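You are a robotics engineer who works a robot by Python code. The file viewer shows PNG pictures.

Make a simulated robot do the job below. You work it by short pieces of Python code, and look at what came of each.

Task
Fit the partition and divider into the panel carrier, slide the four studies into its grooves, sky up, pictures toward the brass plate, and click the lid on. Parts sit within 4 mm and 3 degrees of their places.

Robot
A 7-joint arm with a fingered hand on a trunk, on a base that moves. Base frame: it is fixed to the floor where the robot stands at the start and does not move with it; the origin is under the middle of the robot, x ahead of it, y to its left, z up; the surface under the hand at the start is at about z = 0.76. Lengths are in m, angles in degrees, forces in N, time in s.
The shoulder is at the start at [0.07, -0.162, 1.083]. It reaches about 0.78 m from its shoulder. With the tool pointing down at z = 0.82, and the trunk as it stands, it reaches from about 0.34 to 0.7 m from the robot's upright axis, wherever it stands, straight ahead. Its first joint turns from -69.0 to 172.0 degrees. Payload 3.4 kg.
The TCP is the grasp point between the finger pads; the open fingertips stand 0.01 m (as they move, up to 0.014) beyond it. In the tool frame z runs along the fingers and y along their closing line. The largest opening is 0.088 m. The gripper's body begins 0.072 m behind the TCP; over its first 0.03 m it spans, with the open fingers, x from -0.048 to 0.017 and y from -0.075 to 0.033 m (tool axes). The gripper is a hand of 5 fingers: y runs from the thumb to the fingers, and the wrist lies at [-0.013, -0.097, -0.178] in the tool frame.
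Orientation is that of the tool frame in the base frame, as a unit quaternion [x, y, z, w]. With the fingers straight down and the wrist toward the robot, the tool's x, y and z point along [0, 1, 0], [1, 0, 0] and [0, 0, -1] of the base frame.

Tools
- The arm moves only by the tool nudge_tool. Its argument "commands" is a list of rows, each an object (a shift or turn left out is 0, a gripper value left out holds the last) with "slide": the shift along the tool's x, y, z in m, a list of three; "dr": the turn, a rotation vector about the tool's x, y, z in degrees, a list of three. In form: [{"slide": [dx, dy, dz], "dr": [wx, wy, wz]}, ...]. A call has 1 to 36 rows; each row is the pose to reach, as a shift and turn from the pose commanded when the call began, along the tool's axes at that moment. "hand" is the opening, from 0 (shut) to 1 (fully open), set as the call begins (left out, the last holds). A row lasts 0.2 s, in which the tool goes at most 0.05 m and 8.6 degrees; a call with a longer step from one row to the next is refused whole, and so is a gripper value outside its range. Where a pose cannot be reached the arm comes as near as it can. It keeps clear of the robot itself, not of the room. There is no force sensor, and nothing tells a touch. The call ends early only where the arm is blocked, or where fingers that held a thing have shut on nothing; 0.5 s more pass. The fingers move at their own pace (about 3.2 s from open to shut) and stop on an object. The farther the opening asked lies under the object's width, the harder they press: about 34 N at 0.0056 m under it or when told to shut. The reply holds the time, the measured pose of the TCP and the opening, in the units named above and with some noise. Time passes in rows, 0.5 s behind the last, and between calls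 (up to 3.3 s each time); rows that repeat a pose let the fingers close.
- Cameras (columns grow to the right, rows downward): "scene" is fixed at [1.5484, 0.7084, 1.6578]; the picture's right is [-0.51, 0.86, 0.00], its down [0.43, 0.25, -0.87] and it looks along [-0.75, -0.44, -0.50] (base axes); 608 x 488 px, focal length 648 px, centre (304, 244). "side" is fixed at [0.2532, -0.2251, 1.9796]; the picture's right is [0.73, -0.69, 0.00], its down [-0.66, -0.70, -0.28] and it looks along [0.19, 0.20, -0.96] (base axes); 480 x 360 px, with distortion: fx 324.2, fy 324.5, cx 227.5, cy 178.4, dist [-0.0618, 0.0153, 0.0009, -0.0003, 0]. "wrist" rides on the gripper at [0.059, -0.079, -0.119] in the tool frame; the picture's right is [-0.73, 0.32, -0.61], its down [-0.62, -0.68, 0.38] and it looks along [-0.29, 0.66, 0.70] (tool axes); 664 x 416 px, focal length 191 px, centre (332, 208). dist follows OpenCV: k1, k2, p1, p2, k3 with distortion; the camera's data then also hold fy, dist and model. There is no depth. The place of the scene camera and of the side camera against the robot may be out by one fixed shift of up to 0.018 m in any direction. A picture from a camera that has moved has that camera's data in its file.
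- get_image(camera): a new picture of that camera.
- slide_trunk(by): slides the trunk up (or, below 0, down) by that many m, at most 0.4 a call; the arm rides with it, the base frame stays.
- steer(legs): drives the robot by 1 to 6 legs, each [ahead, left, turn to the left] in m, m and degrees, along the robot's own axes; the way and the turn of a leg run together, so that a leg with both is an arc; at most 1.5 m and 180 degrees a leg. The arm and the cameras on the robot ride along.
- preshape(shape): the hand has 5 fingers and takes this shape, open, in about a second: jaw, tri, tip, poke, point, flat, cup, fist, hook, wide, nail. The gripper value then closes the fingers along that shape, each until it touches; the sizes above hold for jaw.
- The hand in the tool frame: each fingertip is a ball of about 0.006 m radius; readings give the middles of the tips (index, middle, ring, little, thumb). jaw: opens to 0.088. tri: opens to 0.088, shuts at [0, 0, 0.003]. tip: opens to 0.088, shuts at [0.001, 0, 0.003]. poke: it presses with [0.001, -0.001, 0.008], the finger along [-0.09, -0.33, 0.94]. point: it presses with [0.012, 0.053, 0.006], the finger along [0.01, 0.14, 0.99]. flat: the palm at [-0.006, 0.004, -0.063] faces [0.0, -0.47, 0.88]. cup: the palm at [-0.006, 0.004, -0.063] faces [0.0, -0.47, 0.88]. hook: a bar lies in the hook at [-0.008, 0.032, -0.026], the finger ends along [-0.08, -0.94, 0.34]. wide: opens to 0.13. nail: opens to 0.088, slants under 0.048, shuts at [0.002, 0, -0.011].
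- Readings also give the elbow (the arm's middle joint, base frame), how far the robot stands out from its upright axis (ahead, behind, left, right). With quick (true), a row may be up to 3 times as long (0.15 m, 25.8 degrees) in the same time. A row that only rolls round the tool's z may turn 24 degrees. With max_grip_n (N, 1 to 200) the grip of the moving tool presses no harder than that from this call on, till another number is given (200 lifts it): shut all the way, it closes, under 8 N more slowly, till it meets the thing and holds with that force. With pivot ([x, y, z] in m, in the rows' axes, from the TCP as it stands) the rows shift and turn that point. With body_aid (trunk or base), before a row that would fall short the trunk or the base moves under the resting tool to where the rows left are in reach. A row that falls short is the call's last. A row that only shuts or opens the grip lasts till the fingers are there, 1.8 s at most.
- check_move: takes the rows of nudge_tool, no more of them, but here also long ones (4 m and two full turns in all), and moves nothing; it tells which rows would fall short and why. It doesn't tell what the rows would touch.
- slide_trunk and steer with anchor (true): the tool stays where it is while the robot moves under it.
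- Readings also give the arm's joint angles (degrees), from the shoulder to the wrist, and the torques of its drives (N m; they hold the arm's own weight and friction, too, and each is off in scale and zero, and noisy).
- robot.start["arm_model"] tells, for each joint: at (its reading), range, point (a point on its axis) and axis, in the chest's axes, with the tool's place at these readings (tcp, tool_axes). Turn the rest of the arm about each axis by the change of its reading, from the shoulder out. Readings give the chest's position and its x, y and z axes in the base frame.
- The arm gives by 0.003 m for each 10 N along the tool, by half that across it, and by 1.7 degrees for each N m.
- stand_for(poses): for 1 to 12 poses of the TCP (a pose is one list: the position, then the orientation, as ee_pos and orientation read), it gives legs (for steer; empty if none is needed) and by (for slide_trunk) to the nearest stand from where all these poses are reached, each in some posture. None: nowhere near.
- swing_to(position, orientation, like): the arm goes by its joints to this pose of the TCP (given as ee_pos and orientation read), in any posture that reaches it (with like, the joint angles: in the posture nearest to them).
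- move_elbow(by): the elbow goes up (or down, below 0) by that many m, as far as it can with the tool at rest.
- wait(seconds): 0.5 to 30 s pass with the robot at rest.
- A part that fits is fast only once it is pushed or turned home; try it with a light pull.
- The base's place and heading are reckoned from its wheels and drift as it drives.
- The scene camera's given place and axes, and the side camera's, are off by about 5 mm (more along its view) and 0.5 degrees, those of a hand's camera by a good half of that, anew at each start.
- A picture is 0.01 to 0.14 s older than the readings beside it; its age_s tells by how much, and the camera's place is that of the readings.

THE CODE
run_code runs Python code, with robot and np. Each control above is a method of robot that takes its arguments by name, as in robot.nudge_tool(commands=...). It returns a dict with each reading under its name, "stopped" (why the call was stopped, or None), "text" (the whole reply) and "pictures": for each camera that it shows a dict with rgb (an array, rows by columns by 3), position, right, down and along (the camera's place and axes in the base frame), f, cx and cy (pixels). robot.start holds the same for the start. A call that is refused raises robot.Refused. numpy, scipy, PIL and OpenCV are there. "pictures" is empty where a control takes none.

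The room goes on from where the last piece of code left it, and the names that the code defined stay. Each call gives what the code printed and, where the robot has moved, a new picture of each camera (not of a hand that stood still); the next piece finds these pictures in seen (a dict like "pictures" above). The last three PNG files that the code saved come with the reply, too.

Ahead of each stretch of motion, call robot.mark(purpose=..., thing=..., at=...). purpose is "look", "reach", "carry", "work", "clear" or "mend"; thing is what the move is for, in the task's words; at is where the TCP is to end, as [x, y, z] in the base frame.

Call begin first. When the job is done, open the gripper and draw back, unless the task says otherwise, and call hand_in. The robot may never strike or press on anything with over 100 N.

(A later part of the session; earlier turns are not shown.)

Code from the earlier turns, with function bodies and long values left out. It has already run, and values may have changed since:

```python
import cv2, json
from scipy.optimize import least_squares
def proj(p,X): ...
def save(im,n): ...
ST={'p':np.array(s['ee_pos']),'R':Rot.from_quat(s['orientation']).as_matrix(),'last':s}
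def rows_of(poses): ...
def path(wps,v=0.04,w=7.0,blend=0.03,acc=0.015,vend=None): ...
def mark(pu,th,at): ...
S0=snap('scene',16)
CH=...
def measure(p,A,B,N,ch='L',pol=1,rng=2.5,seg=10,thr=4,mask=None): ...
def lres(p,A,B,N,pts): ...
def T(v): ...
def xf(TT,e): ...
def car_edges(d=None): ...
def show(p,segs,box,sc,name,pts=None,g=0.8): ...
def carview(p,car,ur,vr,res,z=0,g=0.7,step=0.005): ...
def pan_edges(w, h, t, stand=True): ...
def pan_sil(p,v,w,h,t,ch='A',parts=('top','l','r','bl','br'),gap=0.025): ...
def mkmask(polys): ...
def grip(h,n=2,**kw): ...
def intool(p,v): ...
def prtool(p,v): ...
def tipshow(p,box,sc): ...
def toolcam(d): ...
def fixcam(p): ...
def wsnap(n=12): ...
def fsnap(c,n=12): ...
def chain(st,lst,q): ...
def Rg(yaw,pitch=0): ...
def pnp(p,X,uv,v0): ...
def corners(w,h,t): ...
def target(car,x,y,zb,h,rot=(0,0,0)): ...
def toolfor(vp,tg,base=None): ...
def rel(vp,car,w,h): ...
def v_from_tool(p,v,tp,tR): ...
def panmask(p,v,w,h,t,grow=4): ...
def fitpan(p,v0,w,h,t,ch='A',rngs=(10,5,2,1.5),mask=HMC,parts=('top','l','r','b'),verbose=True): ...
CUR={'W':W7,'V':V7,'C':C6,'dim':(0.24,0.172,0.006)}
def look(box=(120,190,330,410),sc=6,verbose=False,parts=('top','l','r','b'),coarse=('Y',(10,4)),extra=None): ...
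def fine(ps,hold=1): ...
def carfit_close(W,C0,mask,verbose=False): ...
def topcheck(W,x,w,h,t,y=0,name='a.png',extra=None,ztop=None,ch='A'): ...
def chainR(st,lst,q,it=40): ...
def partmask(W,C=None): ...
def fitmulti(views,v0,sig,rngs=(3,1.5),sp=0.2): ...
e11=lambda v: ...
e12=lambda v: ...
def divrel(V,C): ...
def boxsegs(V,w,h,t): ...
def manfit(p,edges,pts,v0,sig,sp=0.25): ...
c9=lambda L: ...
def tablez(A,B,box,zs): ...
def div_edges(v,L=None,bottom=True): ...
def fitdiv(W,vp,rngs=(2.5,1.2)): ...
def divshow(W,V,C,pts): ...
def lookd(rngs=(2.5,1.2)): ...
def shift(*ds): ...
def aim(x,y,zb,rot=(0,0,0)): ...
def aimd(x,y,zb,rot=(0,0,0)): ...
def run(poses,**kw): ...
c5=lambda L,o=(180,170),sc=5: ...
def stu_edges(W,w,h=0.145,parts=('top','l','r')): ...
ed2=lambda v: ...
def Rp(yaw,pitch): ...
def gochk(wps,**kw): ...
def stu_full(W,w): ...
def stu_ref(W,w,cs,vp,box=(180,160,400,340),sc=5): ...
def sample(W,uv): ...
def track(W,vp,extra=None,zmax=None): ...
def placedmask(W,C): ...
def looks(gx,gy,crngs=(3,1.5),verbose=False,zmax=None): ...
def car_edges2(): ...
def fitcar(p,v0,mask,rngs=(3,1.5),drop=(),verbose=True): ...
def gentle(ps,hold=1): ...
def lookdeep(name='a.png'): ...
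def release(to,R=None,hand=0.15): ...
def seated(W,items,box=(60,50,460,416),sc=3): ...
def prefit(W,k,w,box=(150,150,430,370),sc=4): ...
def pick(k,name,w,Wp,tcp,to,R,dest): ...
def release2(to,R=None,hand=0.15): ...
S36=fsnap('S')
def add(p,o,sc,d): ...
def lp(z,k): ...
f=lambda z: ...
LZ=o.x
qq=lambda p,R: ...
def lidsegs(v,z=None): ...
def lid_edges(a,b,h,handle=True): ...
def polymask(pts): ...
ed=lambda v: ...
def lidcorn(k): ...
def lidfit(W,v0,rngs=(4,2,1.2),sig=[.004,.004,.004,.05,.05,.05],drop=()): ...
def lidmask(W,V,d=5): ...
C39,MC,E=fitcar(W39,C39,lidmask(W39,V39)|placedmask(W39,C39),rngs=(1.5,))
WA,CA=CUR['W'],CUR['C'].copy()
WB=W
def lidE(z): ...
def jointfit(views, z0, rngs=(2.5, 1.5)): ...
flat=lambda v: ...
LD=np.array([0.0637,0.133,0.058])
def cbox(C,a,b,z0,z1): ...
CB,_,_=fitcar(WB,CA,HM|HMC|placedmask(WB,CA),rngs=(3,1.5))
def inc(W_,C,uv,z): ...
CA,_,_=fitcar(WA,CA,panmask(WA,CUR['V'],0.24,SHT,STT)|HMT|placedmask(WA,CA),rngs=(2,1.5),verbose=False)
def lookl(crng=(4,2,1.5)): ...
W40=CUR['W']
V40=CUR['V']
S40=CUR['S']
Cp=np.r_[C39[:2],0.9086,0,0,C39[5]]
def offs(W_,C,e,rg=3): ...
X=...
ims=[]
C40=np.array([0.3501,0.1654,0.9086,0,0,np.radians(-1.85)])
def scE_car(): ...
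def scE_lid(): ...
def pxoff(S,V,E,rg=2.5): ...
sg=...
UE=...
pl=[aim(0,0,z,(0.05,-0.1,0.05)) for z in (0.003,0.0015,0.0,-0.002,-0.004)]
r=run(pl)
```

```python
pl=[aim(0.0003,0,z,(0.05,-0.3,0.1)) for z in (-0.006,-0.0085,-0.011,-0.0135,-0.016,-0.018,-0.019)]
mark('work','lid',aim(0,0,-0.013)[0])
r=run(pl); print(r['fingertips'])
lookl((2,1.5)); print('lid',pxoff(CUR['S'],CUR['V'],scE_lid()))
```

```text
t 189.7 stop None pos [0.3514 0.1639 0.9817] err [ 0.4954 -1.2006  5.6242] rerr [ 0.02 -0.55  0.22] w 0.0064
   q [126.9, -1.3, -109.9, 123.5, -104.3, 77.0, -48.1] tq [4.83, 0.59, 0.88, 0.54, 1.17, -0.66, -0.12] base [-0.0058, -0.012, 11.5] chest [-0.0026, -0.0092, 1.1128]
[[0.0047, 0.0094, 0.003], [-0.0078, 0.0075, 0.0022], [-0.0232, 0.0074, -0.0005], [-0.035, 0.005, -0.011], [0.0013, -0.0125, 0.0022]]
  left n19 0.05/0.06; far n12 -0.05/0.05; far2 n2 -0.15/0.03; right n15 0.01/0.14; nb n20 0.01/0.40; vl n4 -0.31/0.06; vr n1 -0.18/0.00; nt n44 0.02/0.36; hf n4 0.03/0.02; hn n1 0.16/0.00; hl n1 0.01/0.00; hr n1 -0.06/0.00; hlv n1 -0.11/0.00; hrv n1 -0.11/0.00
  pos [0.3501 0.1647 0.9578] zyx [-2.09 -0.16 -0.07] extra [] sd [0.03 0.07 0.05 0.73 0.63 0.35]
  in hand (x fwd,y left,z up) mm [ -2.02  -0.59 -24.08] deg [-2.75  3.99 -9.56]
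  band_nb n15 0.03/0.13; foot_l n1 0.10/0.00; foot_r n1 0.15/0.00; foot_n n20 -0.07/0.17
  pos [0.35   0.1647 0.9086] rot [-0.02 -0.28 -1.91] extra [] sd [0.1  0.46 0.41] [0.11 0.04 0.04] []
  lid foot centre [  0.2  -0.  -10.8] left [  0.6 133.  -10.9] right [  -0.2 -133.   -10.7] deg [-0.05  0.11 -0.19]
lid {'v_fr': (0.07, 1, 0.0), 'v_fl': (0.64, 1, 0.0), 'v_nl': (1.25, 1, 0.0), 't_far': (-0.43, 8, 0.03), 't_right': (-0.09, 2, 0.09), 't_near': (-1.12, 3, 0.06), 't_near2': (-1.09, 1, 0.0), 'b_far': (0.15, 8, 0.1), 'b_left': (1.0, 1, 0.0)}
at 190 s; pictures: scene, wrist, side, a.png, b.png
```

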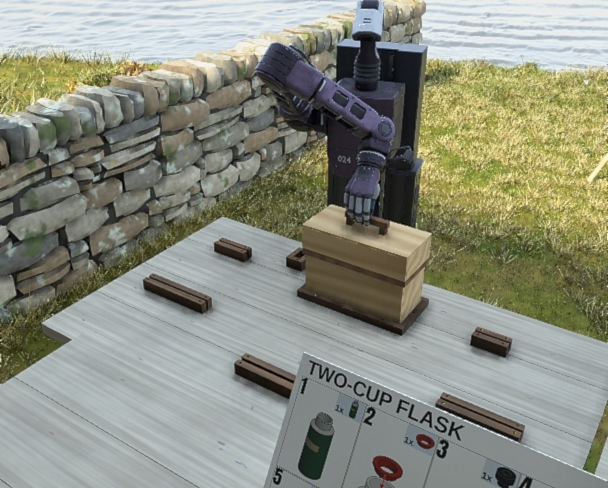

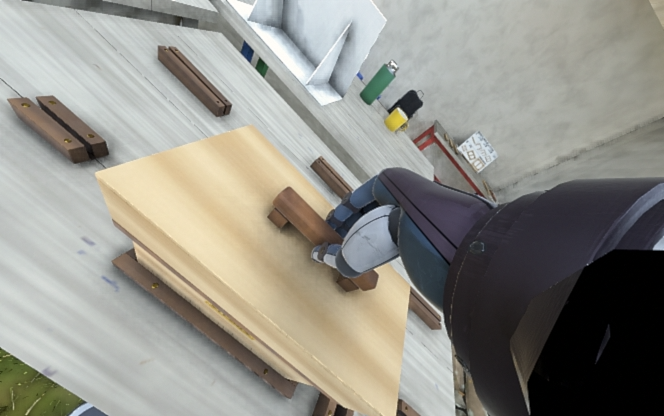

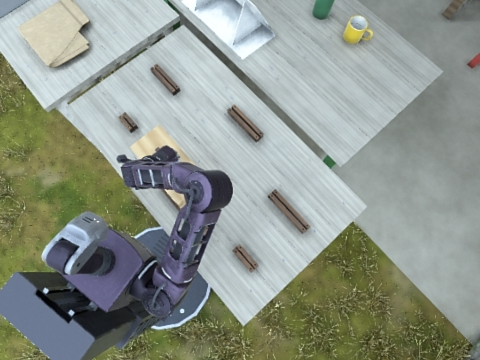

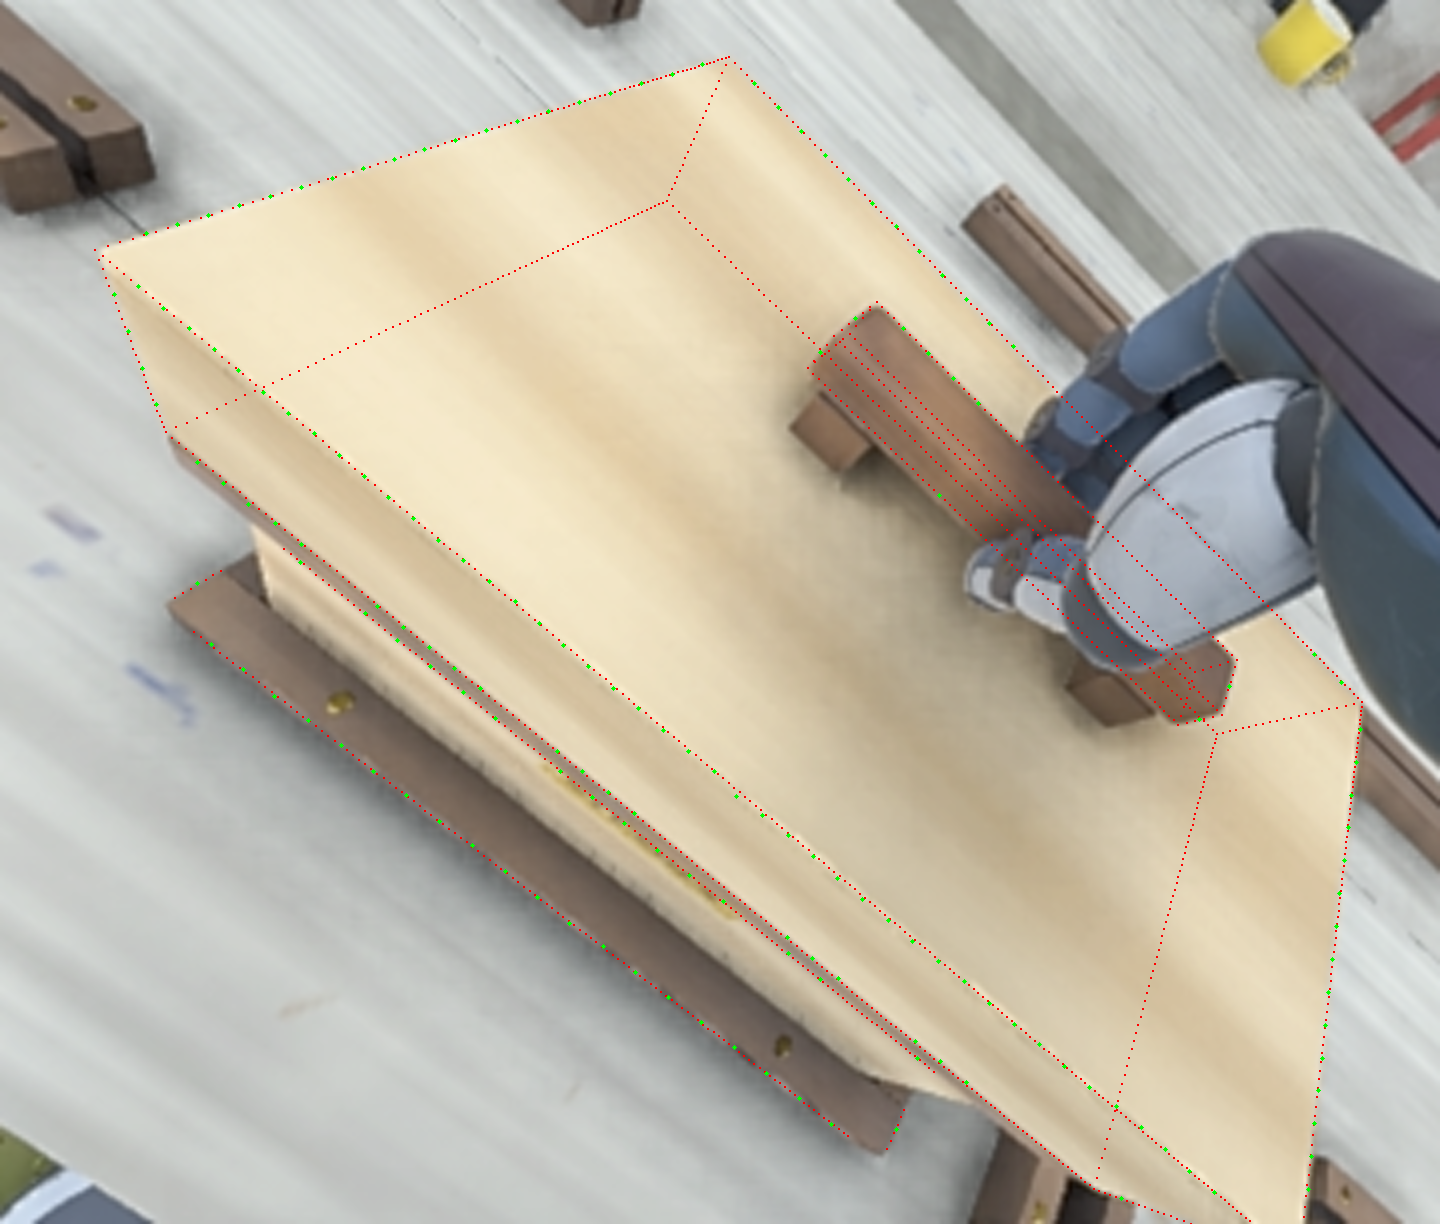

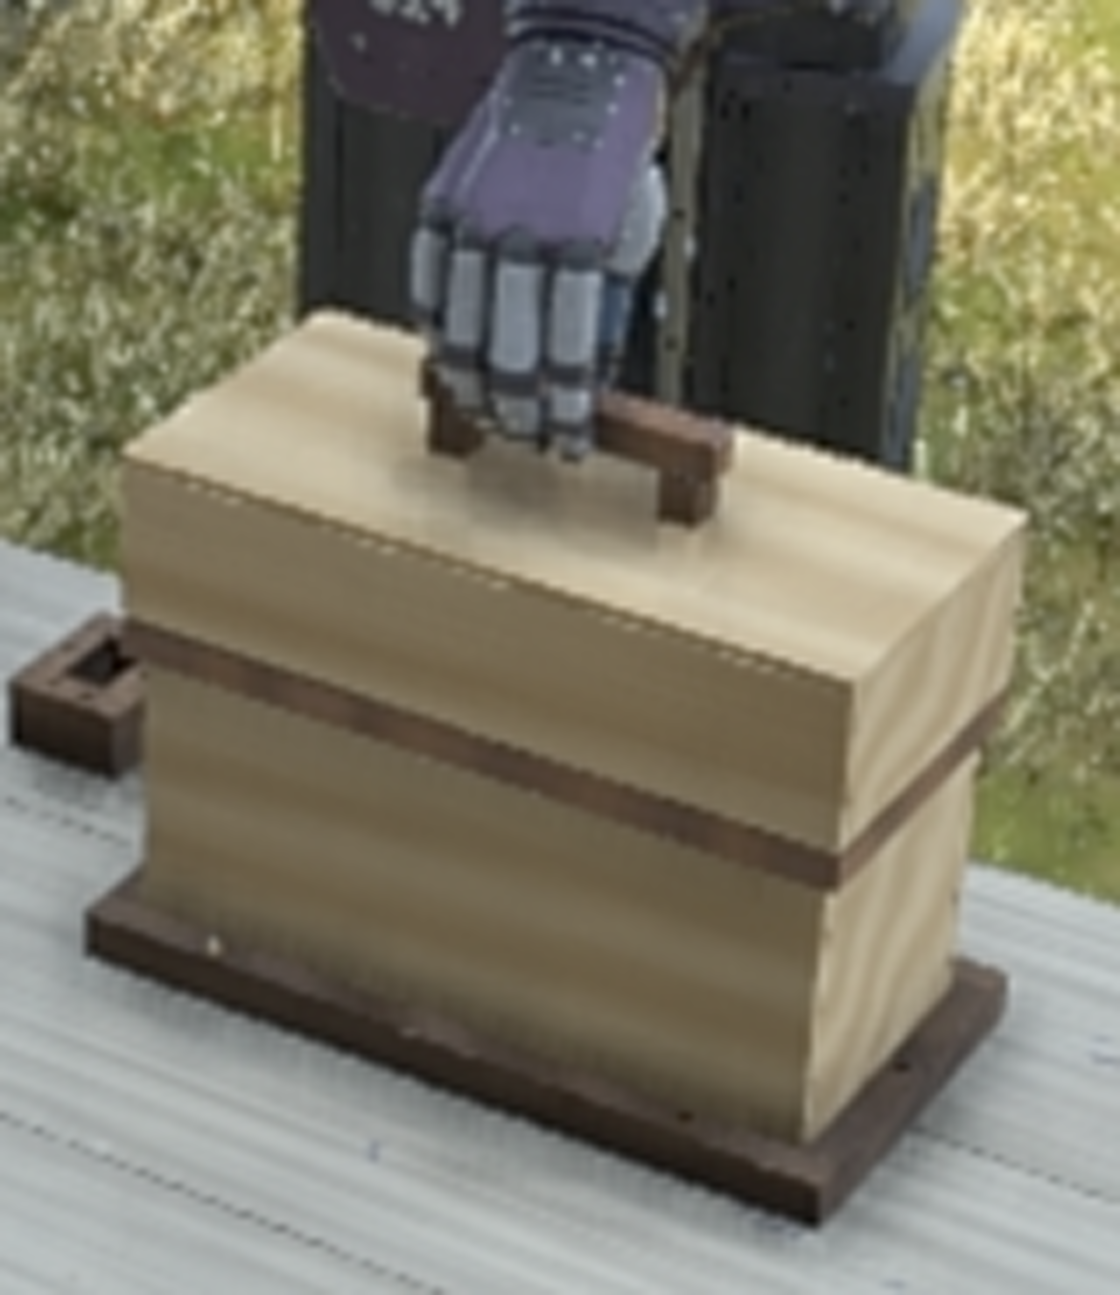

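```python
Sp=CUR['S']; Vp=CUR['V'].copy(); print(ST['p'])
r=run(shift((0,0,-1.5),(0,0,-3),(0,0,-3.5))); print(r['fingertips'])
lookl((2,1.5)); print('lid vs pressed',pxoff(CUR['S'],Vp,scE_lid()))
```

```text
[0.3509 0.1651 0.9761]
t 190.8 stop None pos [0.35   0.1646 0.9813] err [-0.9046 -0.5006  8.7242] rerr [-0.06 -0.64  0.46] w 0.0071
   q [126.7, -1.4, -110.1, 123.5, -104.8, 77.0, -48.0] tq [3.16, -0.14, 0.37, 0.99, 1.04, -1.11, 0.04] base [-0.0058, -0.0121, 11.5] chest [-0.0027, -0.0125, 1.1127]
[[0.0047, 0.0094, 0.003], [-0.0071, 0.0086, 0.0039], [-0.0232, 0.0074, -0.0005], [-0.0354, 0.0044, -0.0102], [0.0029, -0.0124, 0.002]]
  left n19 0.07/0.07; far n12 -0.02/0.04; far2 n2 -0.15/0.02; right n15 0.01/0.12; nb n20 0.13/0.34; vl n4 -0.38/0.04; vr n1 -0.19/0.00; nt n44 0.04/0.37; hf n4 -0.00/0.00; hn n2 0.12/0.01; hl n1 0.02/0.00; hr n1 -0.08/0.00; hlv n1 -0.05/0.00; hrv n1 -0.12/0.00
  pos [0.3501 0.1653 0.9578] zyx [-2.12 -0.08 -0.14] extra [] sd [0.03 0.07 0.05 0.72 0.62 0.36]
  in hand (x fwd,y left,z up) mm [ -1.62   0.31 -23.47] deg [-2.8   4.2  -9.71]
  band_nb n18 0.04/0.16; foot_l n1 0.26/0.00; foot_r n1 0.50/0.00; foot_n n20 -0.05/0.15
  pos [0.3499 0.1646 0.9088] rot [-0.04 -0.29 -1.92] extra [] sd [0.1  0.49 0.44] [0.11 0.04 0.04] []
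  lid foot centre [  0.2   0.5 -11. ] left [  0.7 133.5 -11.2] right [  -0.2 -132.5  -10.7] deg [-0.1   0.21 -0.21]
lid vs pressed {'v_fr': (0.03, 1, 0.0), 'v_fl': (0.77, 1, 0.0), 'v_nl': (1.44, 1, 0.0), 't_far': (0.0, 8, 0.07), 't_right': (0.39, 2, 0.07), 't_near': (-0.62, 3, 0.09), 't_near2': (-0.76, 1, 0.0), 'b_far': (0.6, 8, 0.05), 'b_left': (1.41, 1, 0.0)}
at 191 s; pictures: scene, wrist, side, a.png, b.png
```

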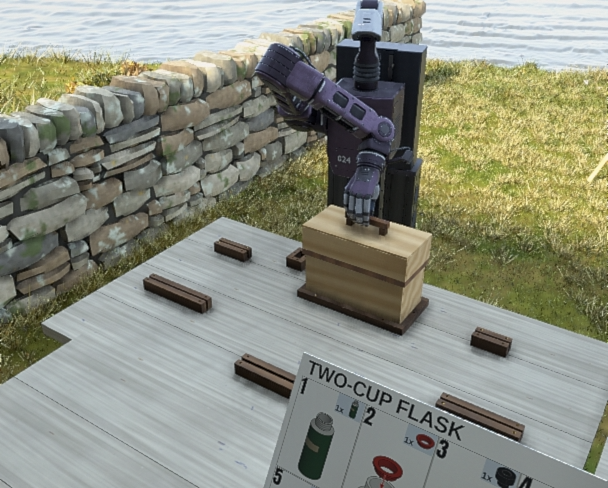

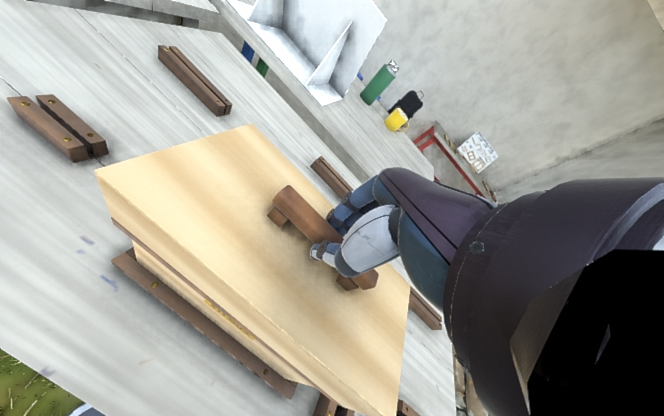

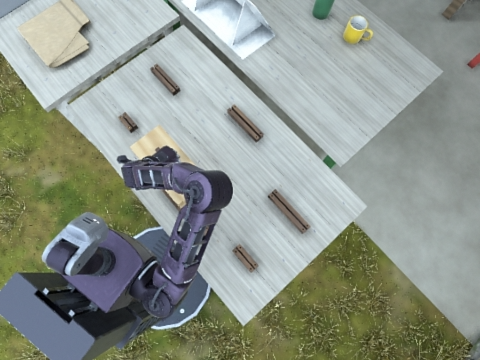

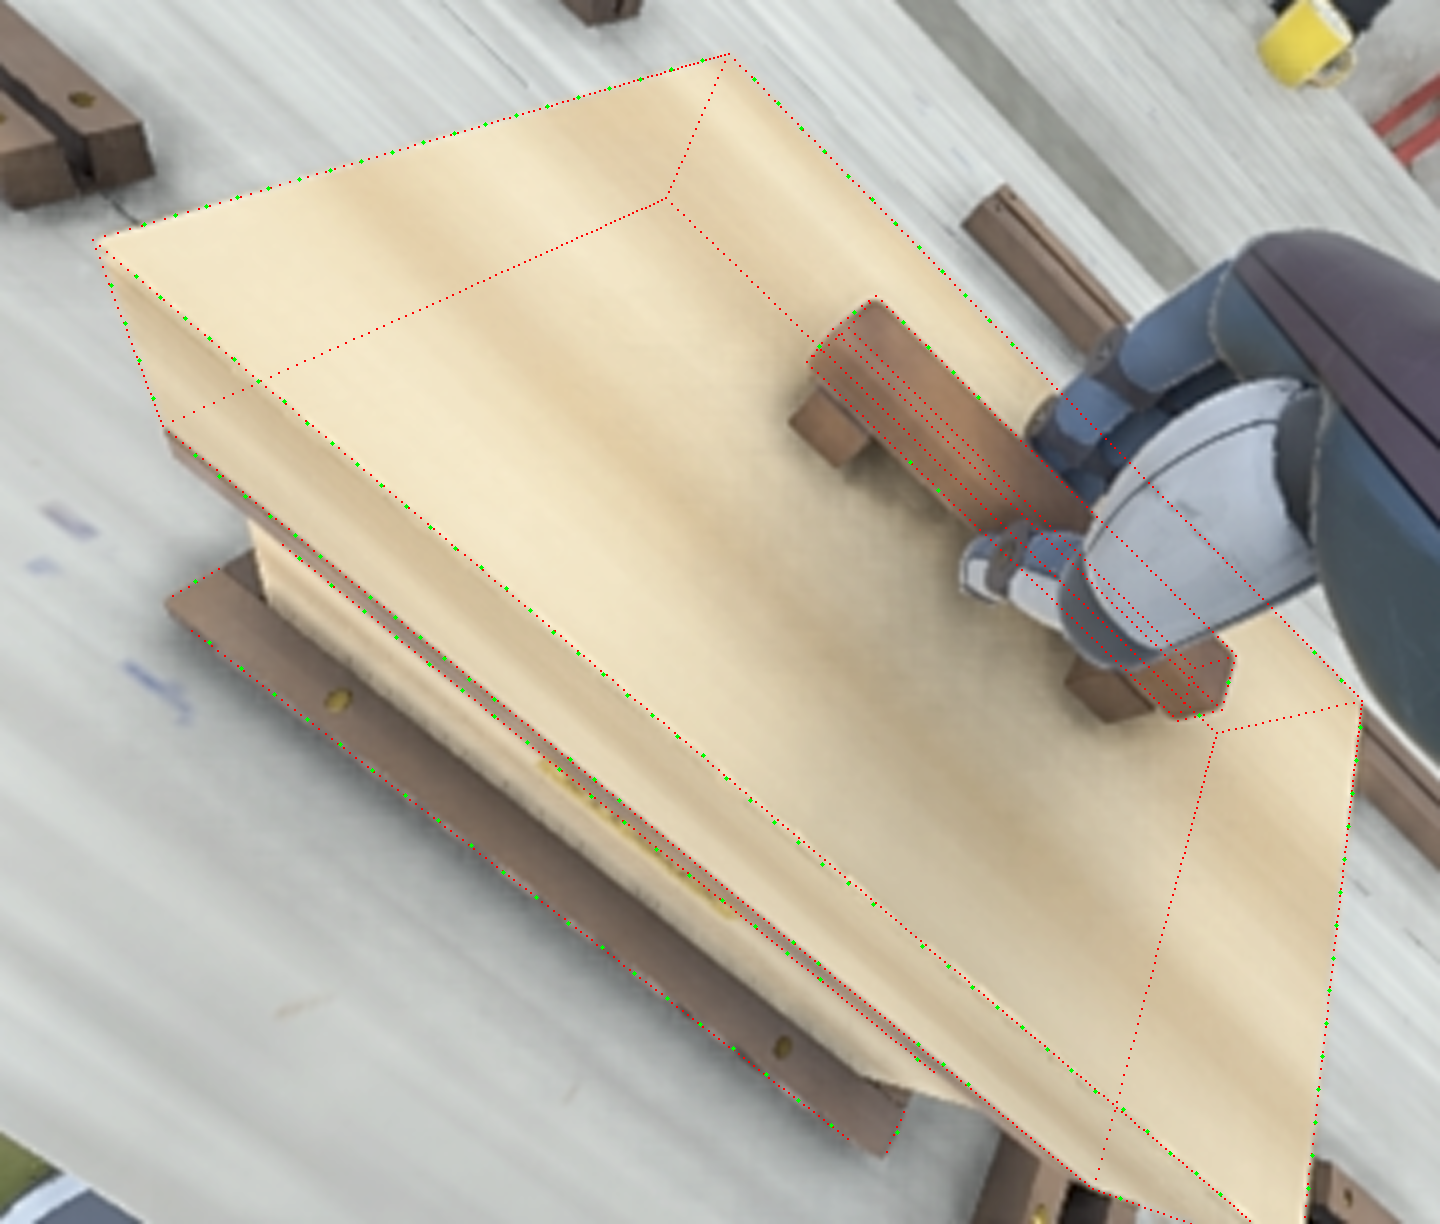

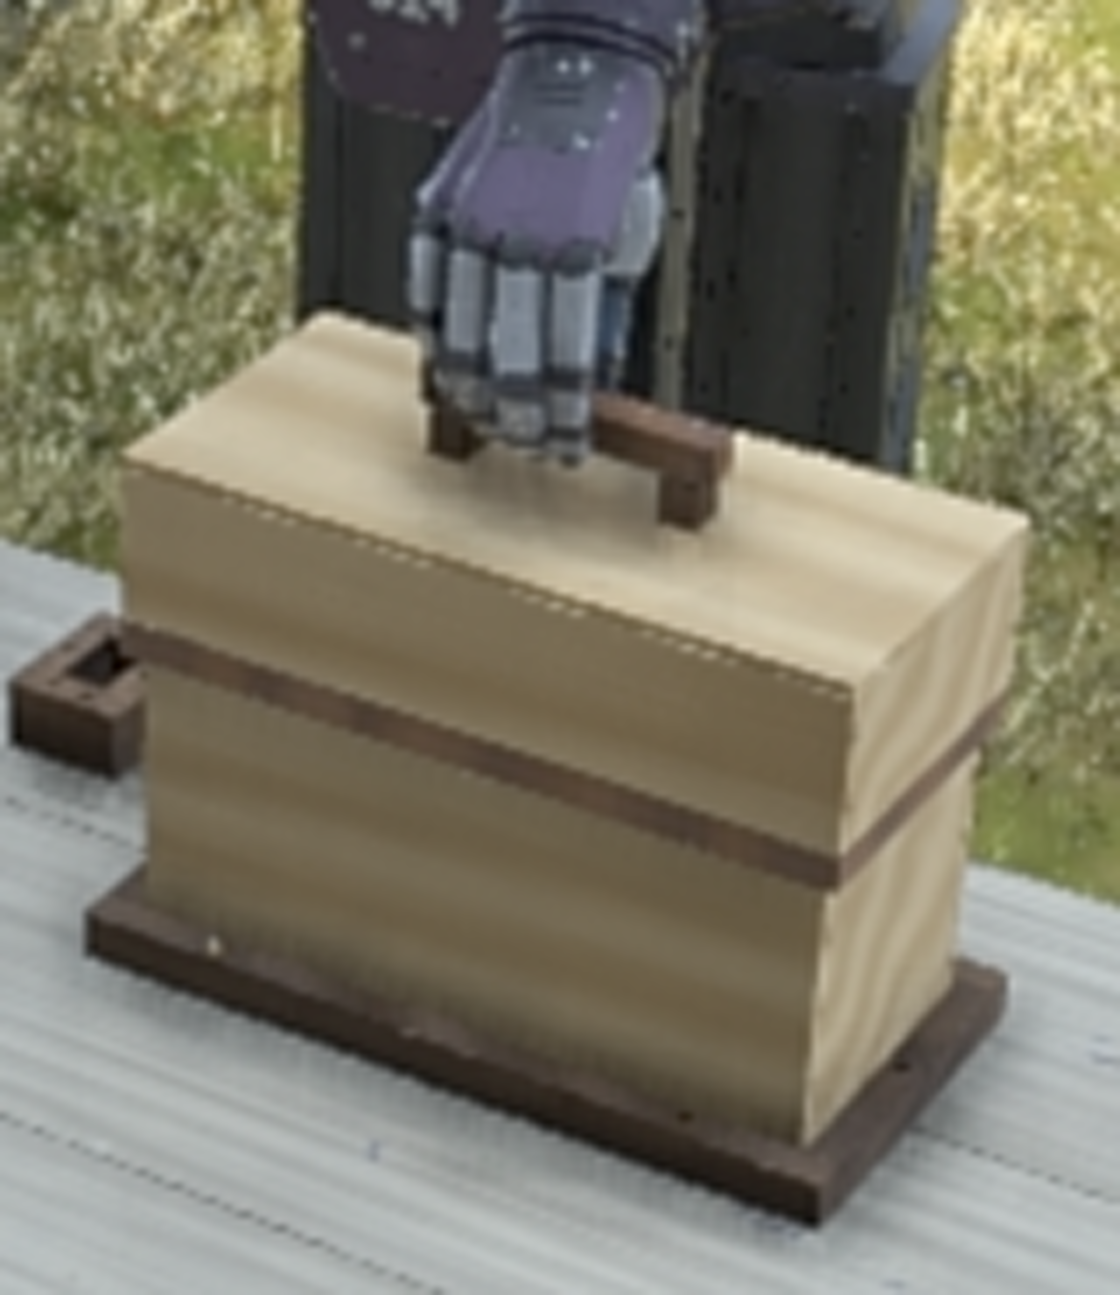

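```python
Sp2=CUR['S']
r=run(shift((0,0,2),(0,0,5.5),(0,0,8.5),(0,0,10.8),(0,0,12.2))); print(r['fingertips'])
lookl((2,1.5)); print('lid vs pressed',pxoff(CUR['S'],Vp,scE_lid()))
```

```text
t 192.2 stop None pos [0.3507 0.1646 0.9824] err [-0.2046 -0.5006 -2.3758] rerr [-0.26  0.    0.22] w 0.007
   q [128.6, -1.7, -110.9, 123.6, -103.2, 75.1, -48.1] tq [12.2, 4.39, 5.21, -3.14, -1.14, 0.81, 0.21] base [-0.0059, -0.012, 11.5] chest [-0.0008, -0.0104, 1.1131]
[[0.0047, 0.0094, 0.003], [-0.0075, 0.0092, 0.0032], [-0.0229, 0.0073, 0.0004], [-0.0363, 0.0052, -0.0112], [0.0029, -0.0124, 0.002]]
  left n19 0.04/0.06; far n12 -0.06/0.05; far2 n2 0.18/0.16; right n15 -0.01/0.15; nb n22 0.06/0.31; vl n4 -0.39/0.07; vr n1 -0.31/0.00; nt n44 0.04/0.35; hf n4 0.04/0.05; hn n2 0.03/0.05; hl n1 -0.05/0.00; hr n1 -0.09/0.00; hlv n1 -0.17/0.00; hrv n1 -0.07/0.00
  pos [0.3505 0.1655 0.9567] zyx [-2.13 -0.01 -0.13] extra [] sd [0.03 0.08 0.05 0.74 0.62 0.35]
  in hand (x fwd,y left,z up) mm [ -1.63   0.38 -25.03] deg [-2.55  3.67 -9.65]
  band_nb n17 0.03/0.11; foot_l n1 0.01/0.00; foot_r n1 0.01/0.00; foot_n n20 -0.06/0.15
  pos [0.35   0.1648 0.9087] rot [-0.01 -0.21 -1.93] extra [] sd [0.1  0.45 0.4 ] [0.11 0.04 0.04] []
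  lid foot centre [  0.4   0.6 -12. ] left [  0.9 133.6 -12.2] right [  -0.  -132.4  -11.7] deg [-0.12  0.2  -0.2 ]
lid vs pressed {'v_fr': (0.03, 1, 0.0), 'v_fl': (0.64, 1, 0.0), 'v_nl': (1.42, 1, 0.0), 't_far': (0.01, 8, 0.07), 't_right': (0.37, 2, 0.07), 't_near': (-0.63, 3, 0.08), 't_near2': (-0.77, 1, 0.0), 'b_far': (0.59, 8, 0.04), 'b_left': (1.41, 1, 0.0)}
at 192 s; pictures: scene, wrist, side, a.png, b.png
```

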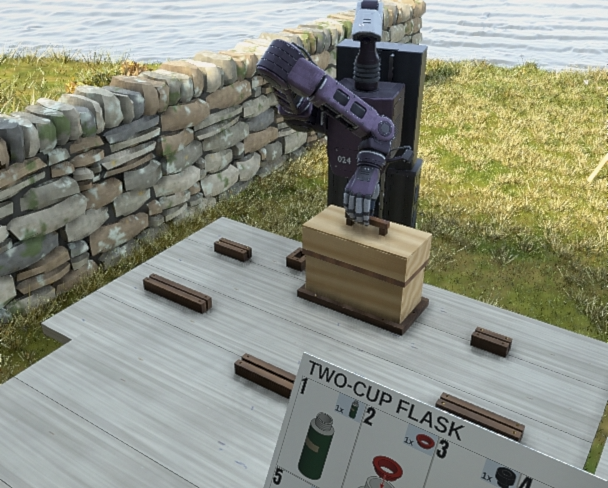

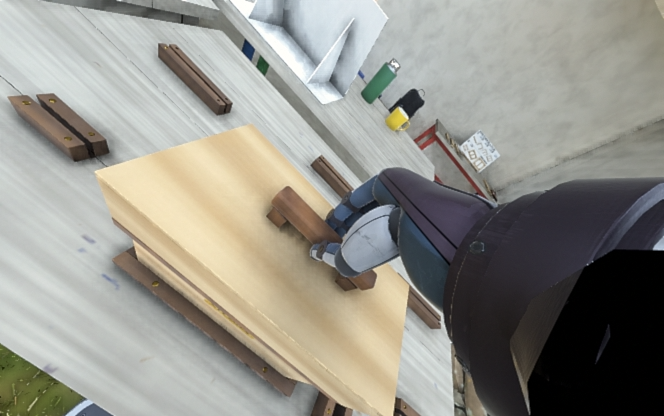

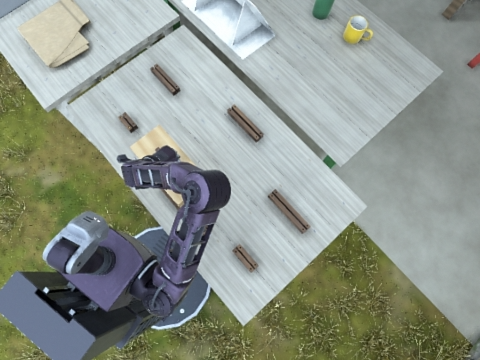

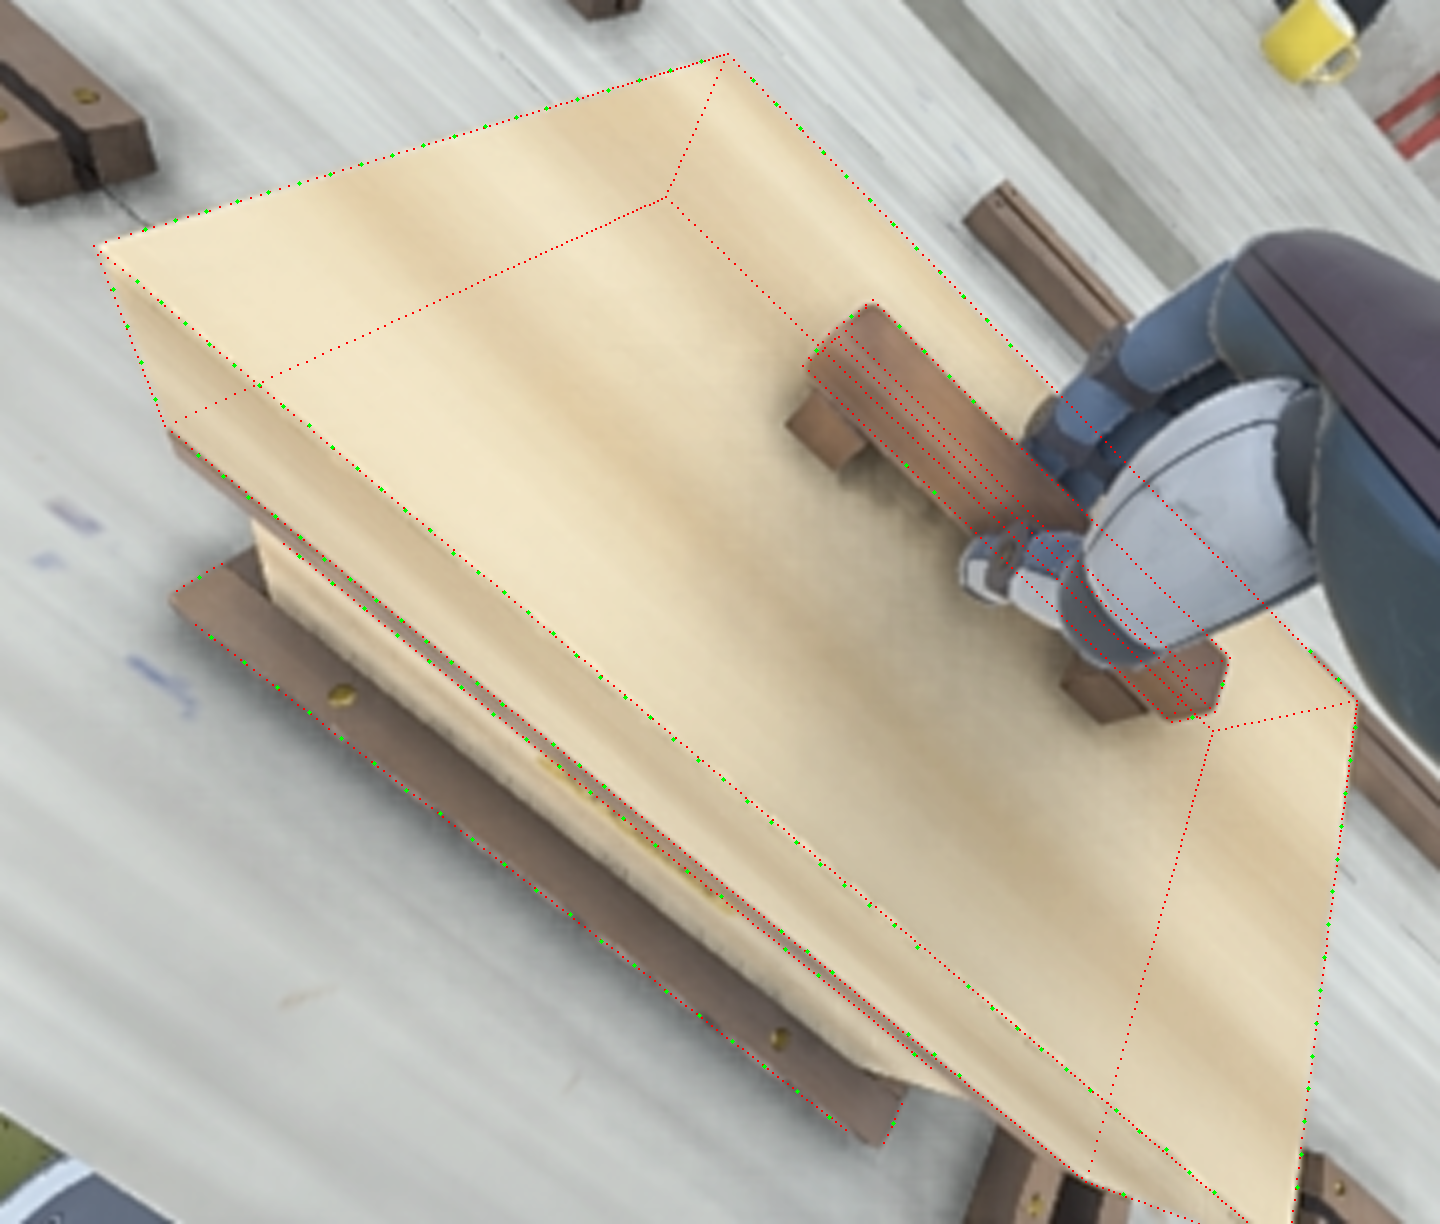

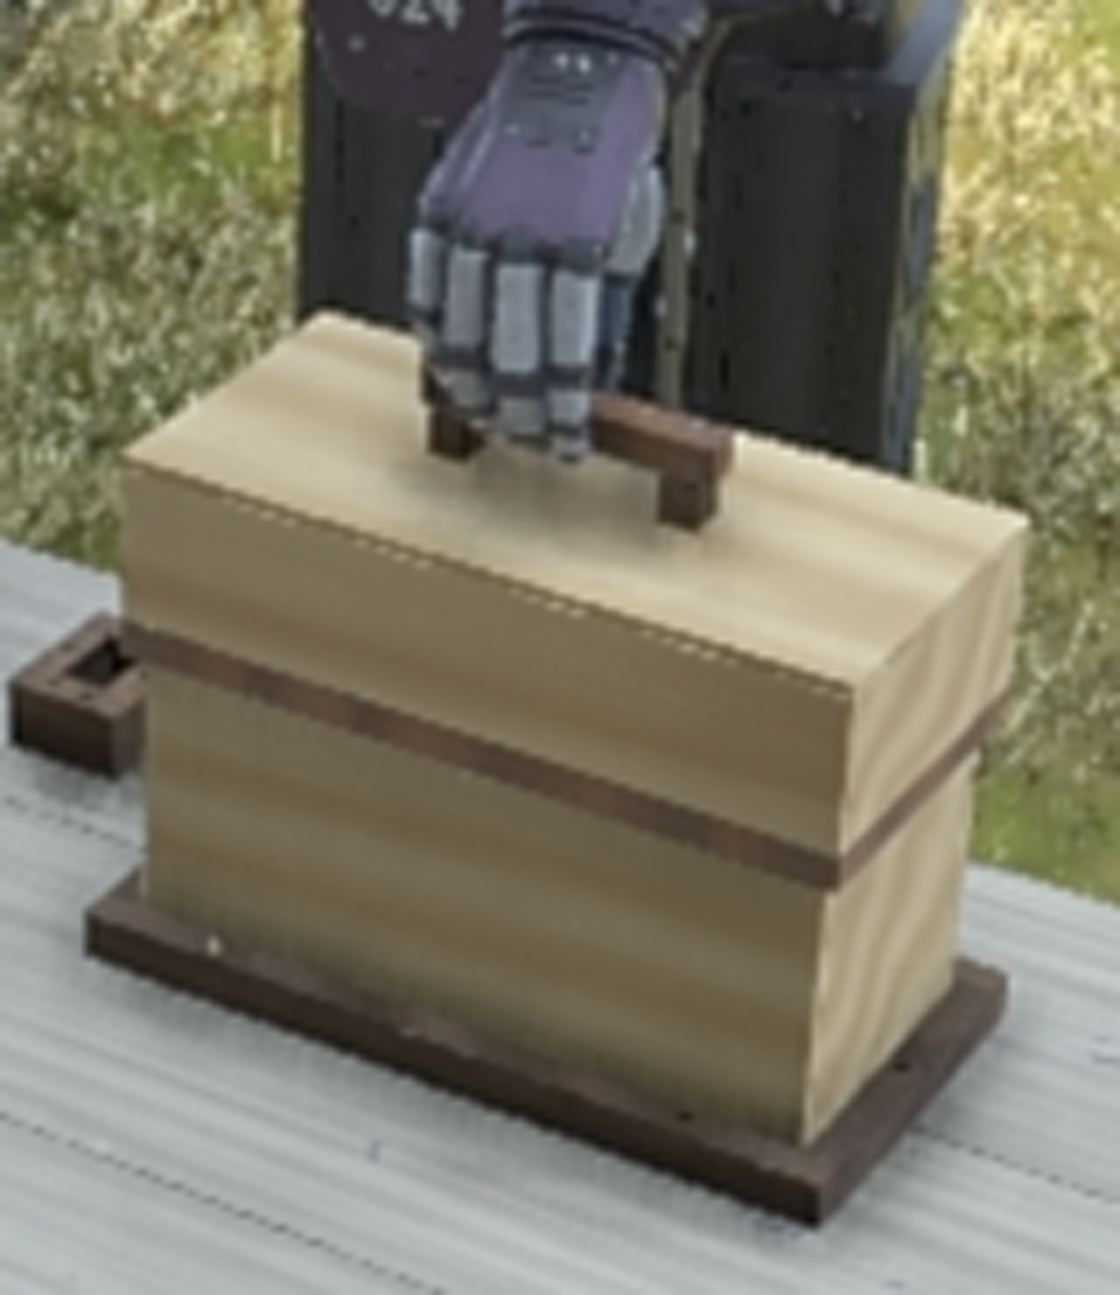

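```python
def prof(S,side):
    zs=np.arange(0.002,-0.0341,-0.001); out=[]; t,R=T(C40)
    for z in zs:
        s=np.linspace(-1,1,300)
        P=np.c_[np.full(300,.064),s*0.11,np.full(300,z)] if side=='far' else np.c_[s*0.045+0.005,np.full(300,.133),np.full(300,z)]
        uv=(proj(S,P@R.T+t)-0.5).astype(np.float32)
        out.append(cv2.remap(S['flt'],uv[None,:,0],uv[None,:,1],cv2.INTER_CUBIC)[0].mean(0)@CH['L'])
    return zs,np.array(out)
im=np.full((700,1300,3),255,np.uint8)
for j,side in enumerate(('far','left')):
    for S,c in ((S36,(0,160,0)),(S40,(0,0,255)),(Sp,(255,150,0)),(CUR['S'],(255,0,0))):
        zs,p=prof(S,side); p=p/p[-3:].mean()
        cv2.polylines(im,[np.c_[j*650+40-zs*1000*16,690-p*550].astype(np.int32)],False,c,2)
    for z in range(0,35,2):
        cv2.line(im,(j*650+40+z*16,20),(j*650+40+z*16,700),(220,220,220),1); cv2.putText(im,str(z),(j*650+33+z*16,14),0,0.4,(0,0,0),1)
save(im,'a.png')
# lid height against the table, and band depth under the rim
print('lid on table',pxoff(S36,np.r_[LZ[:3],0,0,LZ[3]],{k:(e[:3]+('L',1) if k.startswith('b_') else e) for k,e in scE_lid().items() if k[0] in 'tb'}))
save(carview(WB,CB,(-0.142,-0.112),(0.05,0.07),0.00003,-0.014,g=0.8),'b.png')
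```

```text
lid on table {'t_far': (0.19, 7, 0.17), 't_right': (-0.15, 3, 0.08), 't_near': (-0.52, 2, 0.02), 't_near2': (-0.05, 1, 0.0), 'b_far': (0.49, 7, 0.19), 'b_left': (1.77, 2, 0.03)}
at 192 s; pictures: a.png, b.png
```

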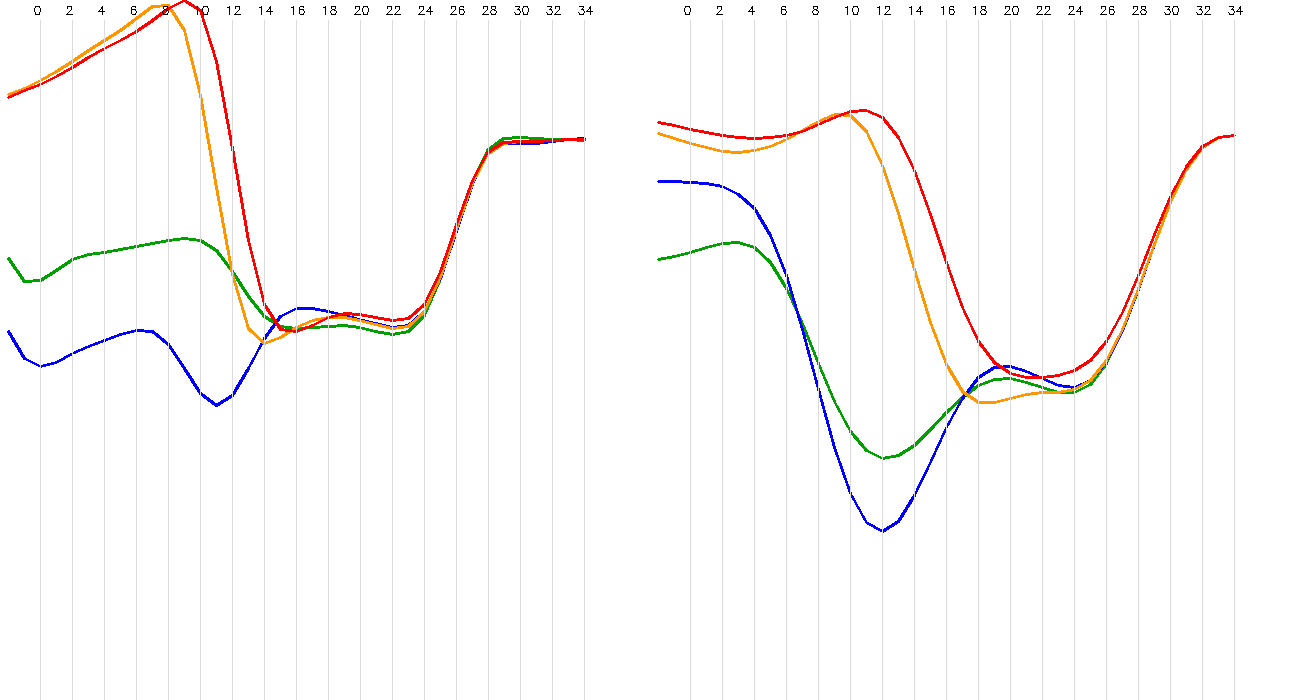

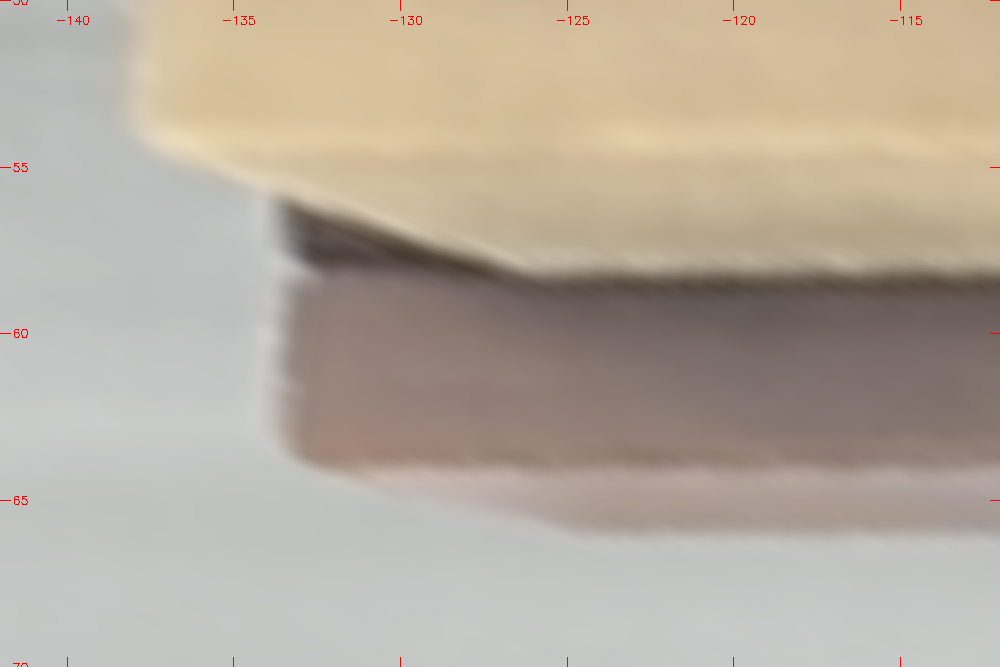

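```python
to=np.array([0.385,0.0,1.10]); mark('clear','lid',to)
pl=shift((0,0,-1),(0,0,-1),(0,0,2),(0,0,10))
p0,R0=ST['p'],ST['R']; ST['p'],ST['R']=pl[-1]
pl+=path([(pl[-1][0]+[0,0,0.045],None),(to,Rp(8,-5))],v=0.035,acc=0.018,blend=0.025); ST['p'],ST['R']=p0,R0
cm=robot.check_move(commands=rows_of(pl)); assert 'every row' in cm['text'],cm['text']
r=run(pl,hand=1.0)
SF=fsnap('S'); print('lid vs pressed',pxoff(SF,Vp,scE_lid())); print('car',pxoff(SF,C40,scE_car()))
show(SF,[],(285,170,445,345),6,'a.png')
save(np.hstack([S0['rgb'],SF['rgb']]),'b.png')
```

```text
t 195.9 stop None pos [ 0.3843 -0.0004  1.0999] err [-0.7 -0.4 -0.1] rerr [-0.04  0.12  0.2 ] w 0.087
   q [152.3, 34.8, -116.7, 136.8, -88.6, 70.3, -79.7] tq [6.17, -2.6, 2.74, -3.54, -0.56, 0.05, -0.01] base [-0.0059, -0.012, 11.5] chest [-0.002, -0.0102, 1.1133]
lid vs pressed {'v_fr': (1.34, 1, 0.0), 'v_fl': (0.69, 1, 0.0), 'v_nl': (1.4, 1, 0.0), 't_far': (0.01, 8, 0.07), 't_right': (0.37, 2, 0.07), 't_near': (-0.64, 3, 0.08), 't_near2': (-0.8, 1, 0.0), 'b_far': (0.59, 8, 0.05), 'b_left': (1.44, 1, 0.0)}
car {'v_fr': (1.35, 1, 0.0), 'v_fl': (0.3, 2, 0.03), 'v_nl': (0.64, 1, 0.0), 'v_frY': (1.16, 1, 0.0), 'f_far': (0.49, 9, 0.14), 'f_left': (0.94, 3, 0.06), 'f_v1': (1.15, 1, 0.0), 'f_v2': (0.65, 1, 0.0), 'b_far': (1.34, 8, 0.16), 'b_left': (1.5, 2, 0.01)}
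at 196 s; pictures: scene, wrist, side, a.png, b.png
```

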